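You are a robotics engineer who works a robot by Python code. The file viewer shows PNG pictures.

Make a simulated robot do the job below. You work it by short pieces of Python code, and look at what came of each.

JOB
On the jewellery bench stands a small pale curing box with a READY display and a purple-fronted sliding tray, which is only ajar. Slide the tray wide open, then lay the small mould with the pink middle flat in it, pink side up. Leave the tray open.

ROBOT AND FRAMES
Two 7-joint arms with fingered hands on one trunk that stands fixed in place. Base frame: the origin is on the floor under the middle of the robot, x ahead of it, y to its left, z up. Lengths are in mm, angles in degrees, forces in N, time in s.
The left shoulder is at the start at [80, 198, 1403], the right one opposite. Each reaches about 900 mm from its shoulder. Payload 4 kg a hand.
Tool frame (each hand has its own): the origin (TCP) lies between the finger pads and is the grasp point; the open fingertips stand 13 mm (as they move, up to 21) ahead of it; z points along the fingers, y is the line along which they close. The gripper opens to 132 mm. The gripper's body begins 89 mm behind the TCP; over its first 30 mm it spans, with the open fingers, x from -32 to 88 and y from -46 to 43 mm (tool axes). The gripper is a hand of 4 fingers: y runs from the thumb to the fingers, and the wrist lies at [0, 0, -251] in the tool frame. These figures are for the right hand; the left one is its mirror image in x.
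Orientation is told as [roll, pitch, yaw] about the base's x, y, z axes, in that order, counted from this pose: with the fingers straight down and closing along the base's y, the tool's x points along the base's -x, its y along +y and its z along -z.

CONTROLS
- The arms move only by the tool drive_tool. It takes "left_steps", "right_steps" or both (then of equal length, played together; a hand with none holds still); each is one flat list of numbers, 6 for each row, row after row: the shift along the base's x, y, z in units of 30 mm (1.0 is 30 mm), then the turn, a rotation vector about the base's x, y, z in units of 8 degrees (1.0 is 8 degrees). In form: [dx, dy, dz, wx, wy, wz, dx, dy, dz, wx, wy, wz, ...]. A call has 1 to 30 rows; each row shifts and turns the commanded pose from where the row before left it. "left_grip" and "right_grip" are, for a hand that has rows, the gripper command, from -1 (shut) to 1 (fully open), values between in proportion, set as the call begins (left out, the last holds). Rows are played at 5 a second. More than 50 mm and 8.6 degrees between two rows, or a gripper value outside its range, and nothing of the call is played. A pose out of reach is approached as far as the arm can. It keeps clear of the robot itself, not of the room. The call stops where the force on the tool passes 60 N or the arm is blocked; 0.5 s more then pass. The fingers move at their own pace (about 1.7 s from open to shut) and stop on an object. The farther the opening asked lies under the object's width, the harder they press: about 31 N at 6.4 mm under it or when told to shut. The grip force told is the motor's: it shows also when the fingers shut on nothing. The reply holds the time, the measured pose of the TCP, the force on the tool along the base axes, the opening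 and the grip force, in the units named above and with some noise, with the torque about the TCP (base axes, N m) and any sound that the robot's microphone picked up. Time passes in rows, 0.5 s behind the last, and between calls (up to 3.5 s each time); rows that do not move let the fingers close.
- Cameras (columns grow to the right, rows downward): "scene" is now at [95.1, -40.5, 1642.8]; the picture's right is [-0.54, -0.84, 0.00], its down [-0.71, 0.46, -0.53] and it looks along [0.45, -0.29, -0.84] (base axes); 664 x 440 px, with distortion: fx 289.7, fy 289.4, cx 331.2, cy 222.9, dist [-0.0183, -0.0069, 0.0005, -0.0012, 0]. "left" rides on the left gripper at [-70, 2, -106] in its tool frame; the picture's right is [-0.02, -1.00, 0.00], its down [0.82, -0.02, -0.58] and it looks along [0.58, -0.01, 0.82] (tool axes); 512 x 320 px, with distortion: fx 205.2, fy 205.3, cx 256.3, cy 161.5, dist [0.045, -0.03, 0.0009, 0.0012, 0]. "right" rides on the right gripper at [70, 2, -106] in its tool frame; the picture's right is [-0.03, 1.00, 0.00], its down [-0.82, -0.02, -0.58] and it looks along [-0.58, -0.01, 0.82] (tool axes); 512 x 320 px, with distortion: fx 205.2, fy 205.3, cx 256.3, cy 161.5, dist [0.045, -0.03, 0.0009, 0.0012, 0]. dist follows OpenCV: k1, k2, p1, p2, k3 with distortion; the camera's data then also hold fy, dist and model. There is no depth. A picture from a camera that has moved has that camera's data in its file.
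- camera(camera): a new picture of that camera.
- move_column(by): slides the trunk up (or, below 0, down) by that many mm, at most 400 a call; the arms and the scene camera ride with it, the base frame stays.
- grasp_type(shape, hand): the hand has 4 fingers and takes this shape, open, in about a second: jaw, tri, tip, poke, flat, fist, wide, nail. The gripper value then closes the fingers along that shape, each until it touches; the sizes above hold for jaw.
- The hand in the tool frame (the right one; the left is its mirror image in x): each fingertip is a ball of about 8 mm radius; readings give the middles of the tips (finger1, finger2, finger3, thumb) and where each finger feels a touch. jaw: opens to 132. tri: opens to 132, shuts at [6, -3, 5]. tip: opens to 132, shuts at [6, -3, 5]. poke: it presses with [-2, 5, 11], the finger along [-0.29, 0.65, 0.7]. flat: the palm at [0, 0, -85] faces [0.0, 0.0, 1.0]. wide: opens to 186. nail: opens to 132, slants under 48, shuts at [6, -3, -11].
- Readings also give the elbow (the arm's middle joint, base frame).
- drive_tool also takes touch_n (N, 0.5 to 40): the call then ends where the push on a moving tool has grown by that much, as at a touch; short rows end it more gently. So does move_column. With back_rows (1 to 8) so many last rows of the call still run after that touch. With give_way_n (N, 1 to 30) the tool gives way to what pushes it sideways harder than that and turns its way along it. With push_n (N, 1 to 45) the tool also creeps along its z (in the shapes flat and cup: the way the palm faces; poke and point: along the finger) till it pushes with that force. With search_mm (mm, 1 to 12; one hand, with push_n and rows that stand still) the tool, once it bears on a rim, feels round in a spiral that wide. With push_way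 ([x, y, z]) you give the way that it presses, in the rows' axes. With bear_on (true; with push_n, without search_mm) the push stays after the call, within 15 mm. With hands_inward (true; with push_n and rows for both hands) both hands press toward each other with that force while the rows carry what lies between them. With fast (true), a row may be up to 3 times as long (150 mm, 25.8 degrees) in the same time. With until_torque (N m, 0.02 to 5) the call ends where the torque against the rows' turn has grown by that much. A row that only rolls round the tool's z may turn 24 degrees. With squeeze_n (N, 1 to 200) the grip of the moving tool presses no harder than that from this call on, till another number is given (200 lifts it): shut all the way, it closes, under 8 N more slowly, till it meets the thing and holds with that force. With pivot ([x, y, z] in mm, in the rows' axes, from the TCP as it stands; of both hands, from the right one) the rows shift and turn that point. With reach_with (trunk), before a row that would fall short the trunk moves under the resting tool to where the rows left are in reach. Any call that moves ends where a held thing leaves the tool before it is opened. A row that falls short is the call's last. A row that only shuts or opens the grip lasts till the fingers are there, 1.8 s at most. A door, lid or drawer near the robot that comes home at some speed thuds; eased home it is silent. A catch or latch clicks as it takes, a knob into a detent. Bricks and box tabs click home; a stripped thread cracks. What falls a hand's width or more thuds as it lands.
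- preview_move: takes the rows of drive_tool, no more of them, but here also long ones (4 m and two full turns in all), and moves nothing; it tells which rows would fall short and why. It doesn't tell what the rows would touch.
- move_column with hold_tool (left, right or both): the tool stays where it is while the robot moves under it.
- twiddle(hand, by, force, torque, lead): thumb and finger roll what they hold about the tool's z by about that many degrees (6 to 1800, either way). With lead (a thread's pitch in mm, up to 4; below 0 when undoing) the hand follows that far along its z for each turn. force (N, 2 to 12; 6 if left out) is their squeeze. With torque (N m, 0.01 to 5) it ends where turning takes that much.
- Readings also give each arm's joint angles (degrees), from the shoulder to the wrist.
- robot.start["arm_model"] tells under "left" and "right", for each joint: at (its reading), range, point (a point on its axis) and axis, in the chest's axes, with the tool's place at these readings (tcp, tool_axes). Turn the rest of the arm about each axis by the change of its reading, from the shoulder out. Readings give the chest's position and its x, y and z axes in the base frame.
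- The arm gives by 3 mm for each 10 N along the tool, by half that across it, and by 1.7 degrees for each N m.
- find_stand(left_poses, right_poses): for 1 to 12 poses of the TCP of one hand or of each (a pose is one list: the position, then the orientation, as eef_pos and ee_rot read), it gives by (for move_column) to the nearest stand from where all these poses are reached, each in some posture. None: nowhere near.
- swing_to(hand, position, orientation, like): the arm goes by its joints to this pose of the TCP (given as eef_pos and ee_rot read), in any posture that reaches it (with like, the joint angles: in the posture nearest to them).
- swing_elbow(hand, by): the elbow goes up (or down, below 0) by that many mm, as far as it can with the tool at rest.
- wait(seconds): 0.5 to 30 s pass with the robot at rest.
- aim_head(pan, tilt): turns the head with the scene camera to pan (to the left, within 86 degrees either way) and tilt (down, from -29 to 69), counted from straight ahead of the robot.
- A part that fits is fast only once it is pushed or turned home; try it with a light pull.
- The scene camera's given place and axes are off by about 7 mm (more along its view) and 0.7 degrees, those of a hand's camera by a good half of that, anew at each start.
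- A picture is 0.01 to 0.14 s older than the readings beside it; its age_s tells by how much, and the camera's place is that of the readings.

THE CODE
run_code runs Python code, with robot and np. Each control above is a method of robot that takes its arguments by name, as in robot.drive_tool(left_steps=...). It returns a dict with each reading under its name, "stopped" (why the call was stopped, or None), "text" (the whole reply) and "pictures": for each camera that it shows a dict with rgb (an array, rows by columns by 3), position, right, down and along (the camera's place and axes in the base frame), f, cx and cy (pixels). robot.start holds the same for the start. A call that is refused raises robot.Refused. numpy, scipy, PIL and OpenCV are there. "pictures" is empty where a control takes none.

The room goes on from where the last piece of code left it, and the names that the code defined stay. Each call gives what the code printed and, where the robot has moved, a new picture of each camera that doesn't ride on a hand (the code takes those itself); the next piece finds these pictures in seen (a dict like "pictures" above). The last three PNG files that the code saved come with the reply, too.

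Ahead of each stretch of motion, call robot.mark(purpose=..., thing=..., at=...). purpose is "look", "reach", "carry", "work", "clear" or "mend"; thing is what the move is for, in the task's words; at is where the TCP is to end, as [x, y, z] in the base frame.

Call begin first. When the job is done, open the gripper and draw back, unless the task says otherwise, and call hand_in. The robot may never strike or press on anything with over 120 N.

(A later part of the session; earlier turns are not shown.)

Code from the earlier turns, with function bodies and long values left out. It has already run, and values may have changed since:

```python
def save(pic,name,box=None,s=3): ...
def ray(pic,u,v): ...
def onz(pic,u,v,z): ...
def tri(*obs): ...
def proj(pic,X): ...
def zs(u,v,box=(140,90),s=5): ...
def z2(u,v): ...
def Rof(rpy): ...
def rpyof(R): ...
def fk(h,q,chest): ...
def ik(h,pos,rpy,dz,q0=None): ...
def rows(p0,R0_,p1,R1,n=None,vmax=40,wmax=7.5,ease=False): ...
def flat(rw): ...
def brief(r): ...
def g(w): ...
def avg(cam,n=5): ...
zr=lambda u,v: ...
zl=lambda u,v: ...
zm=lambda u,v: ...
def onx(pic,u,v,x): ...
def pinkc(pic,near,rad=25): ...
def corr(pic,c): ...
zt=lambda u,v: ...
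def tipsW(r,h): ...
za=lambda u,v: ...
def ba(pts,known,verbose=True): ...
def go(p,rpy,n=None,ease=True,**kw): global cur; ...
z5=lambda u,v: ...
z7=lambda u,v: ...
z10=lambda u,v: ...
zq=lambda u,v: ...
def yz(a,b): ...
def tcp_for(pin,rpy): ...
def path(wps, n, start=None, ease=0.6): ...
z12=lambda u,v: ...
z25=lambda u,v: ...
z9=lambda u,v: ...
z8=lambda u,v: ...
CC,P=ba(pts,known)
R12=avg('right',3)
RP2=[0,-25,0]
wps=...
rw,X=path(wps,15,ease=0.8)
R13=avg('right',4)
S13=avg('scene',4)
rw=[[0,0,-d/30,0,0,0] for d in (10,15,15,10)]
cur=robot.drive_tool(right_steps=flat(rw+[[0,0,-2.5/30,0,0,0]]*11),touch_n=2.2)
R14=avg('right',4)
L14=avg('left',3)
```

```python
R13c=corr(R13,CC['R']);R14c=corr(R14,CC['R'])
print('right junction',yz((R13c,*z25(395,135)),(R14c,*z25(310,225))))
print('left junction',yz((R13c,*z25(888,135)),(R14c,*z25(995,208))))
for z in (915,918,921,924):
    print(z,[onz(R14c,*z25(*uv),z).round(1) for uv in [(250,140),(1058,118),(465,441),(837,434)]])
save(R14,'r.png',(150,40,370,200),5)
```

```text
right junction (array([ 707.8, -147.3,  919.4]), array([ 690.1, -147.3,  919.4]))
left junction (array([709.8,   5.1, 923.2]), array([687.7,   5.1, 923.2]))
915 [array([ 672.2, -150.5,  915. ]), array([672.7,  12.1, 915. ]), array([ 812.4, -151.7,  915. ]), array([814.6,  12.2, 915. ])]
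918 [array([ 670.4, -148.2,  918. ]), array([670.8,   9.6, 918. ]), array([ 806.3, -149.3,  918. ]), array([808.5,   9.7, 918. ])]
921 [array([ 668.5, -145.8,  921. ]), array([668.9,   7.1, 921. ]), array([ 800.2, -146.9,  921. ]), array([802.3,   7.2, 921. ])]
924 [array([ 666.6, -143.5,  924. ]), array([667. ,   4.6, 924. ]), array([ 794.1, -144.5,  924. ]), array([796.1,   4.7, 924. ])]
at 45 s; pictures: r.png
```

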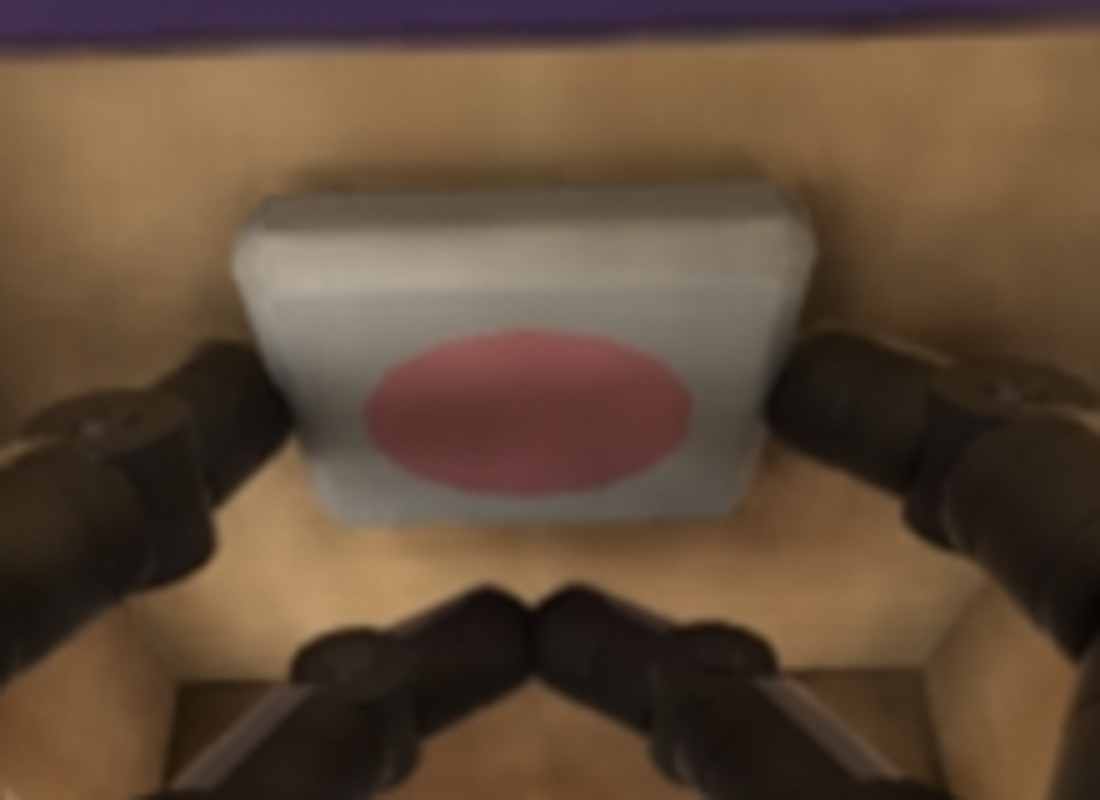

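```python
robot.mark(purpose='clear',thing='mould with the pink middle',at=[610,-250,1080])
cur=robot.drive_tool(right_steps=[0]*6,right_grip=g(72));brief(cur)
ft=np.array(cur['right_fingertips']);touch=cur.get('right_touch')
if ft[0,1]-ft[3,1]>80:
    p0=np.array(cur['right_eef_pos'])
    rw,X=path([(p0+[0,0,40],[0,-25,0]),(p0+[-8,0,85],[0,-25,0]),([670,-150,1070],[0,-25,0]),([610,-250,1080],[0,-25,0])],12)
    print(X.round(0));pv=robot.preview_move(right_steps=flat(rw))['text'];print(pv)
    if pv.startswith('every row'):
        cur=robot.drive_tool(right_steps=flat(rw));brief(cur)
R15=avg('right',3);save(R15,'r.png',None,2.5)
S15=avg('scene',6);save(S15,'a.png',(110,40,310,220),5)
```

```text
stopped None
clock 46.6
right_eef_pos [717.8, -72.3, 942.9]
right_ee_rot [0.2, -24.9, -0.1]
right_wrist_force [1.0, 1.0, 0.2]
right_moment [-0.01, 0.0, -0.01]
right_gripper_width 74.6
right_gripper_force 0.0
right_fingertips [[18.8, 47.1, 4.5], [-18.7, 42.8, 5.1], [-18.0, -42.6, 5.7], [17.6, -46.2, 5.1]]
right_joint angles [-13.2, 38.0, 29.1, 58.0, 130.6, 125.2, 57.1]
right_elbow [342.7, -134.2, 1030.2]
left_eef_pos [617.0, 151.1, 993.0]
chest position [4.6, 1.5, 1193.1]
* left_mean force [-0.14, -0.15, -0.03]
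* right_mean force [-0.34, 0.06, 0.16]
* right joints allow a turn about the tool's z of [120.0, -240.0]
[[ 718.  -72.  943.    0.  -25.   -0.]
 [ 718.  -72.  956.    0.  -25.   -0.]
 [ 718.  -72.  976.    0.  -25.   -0.]
 [ 716.  -72. 1002.    0.  -25.    0.]
 [ 710.  -72. 1028.    0.  -25.    0.]
 [ 700.  -86. 1047.    0.  -25.    0.]
 [ 685. -117. 1061.    0.  -25.    0.]
 [ 670. -150. 1070.    0.  -25.    0.]
 [ 656. -175. 1074.    0.  -25.    0.]
 [ 641. -200. 1077.    0.  -25.    0.]
 [ 628. -221. 1079.    0.  -25.    0.]
 [ 618. -238. 1080.    0.  -25.    0.]
 [ 610. -250. 1080.    0.  -25.    0.]]
every row is in reach
right fingertips at the last pose, as now bent (base frame): [[596.0, -203.0, 1069.0], [629.0, -206.0, 1085.0], [629.0, -292.0, 1085.0], [596.0, -296.0, 1070.0]]
stopped None
clock 50.2
right_eef_pos [609.7, -248.7, 1082.8]
right_ee_rot [-0.1, -25.1, -0.1]
right_wrist_force [-0.4, 0.2, 0.0]
right_moment [-0.03, 0.0, 0.02]
right_gripper_width 71.7
right_gripper_force 0.0
right_fingertips [[17.9, 43.9, 4.4], [-17.5, 43.7, 5.0], [-18.7, -44.2, 4.7], [17.9, -43.7, 5.2]]
right_joint angles [6.9, 13.5, 79.4, 48.8, 114.3, 158.2, 16.3]
right_elbow [285.2, -223.5, 1094.2]
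left_eef_pos [617.8, 151.1, 993.9]
chest position [3.5, -1.0, 1212.7]
* right joints allow a turn about the tool's z of [160.0, -200.0]
at 50 s; pictures: scene, r.png, a.png
```

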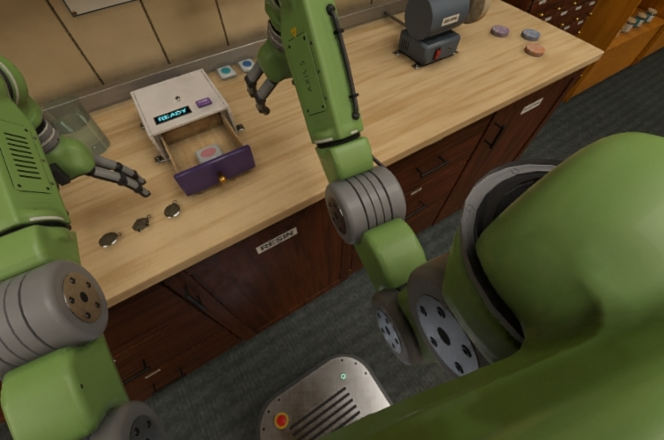

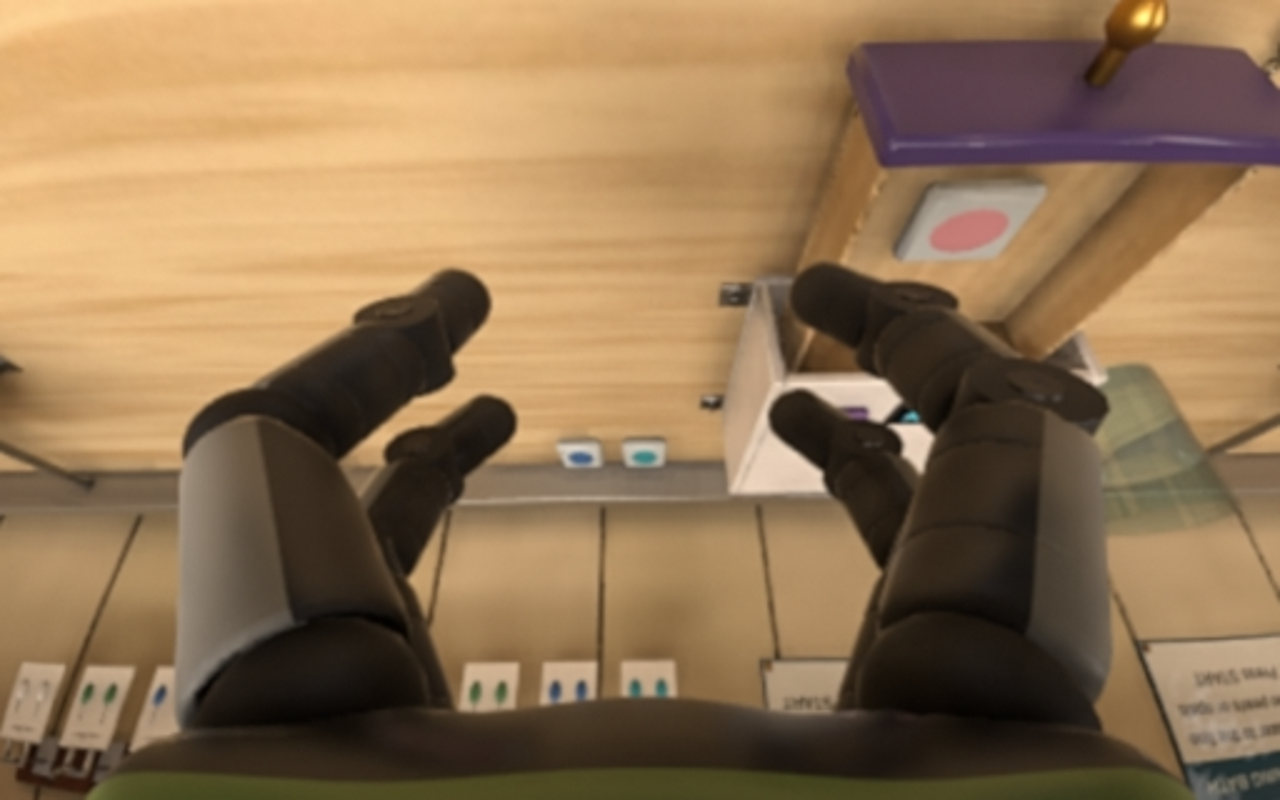

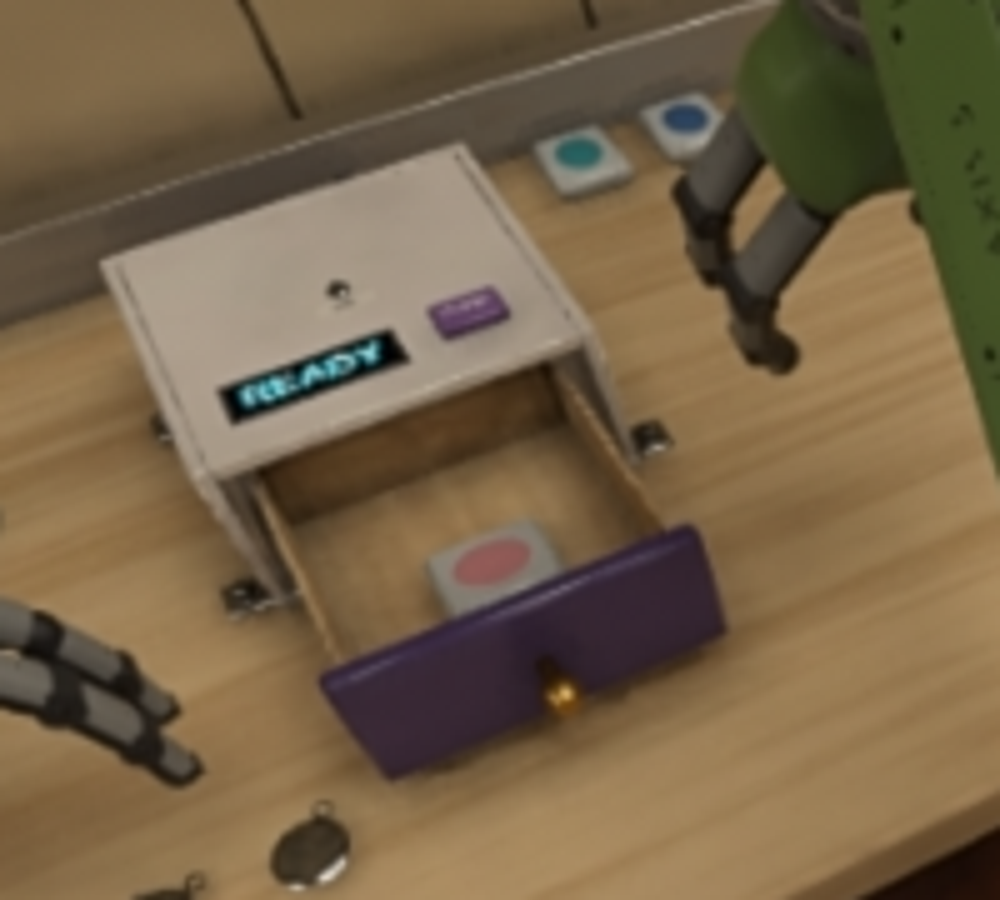

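```python
zz=lambda u,v: zs(u,v,(110,40),5)
S15c=corr(S15,CC['S']);R15c=corr(R15,CC['R'])
print('knob',tri((S15c,*zz(561,694)),(R15c,*z25(1136,20))))
print('mould',tri((S15c,*zz(492,561)),(R15c,*z25(970,230))))
print('panel corner now',onz(S15c,*zz(327,683),974).round(1),'at the stop',P['oTL'].round(1))
```

```text
knob (array([596.9, -69.1, 941.6]), [0.0, 0.0])
mould (array([701.8, -72.7, 935.5]), [0.8, 0.8])
panel corner now [626.   15.4 974. ] at the stop [627.   15.5 974.7]
at 50 s; pictures: none, as the robot has not moved
```

Request:
hand_in()

```text
Handed in.
```

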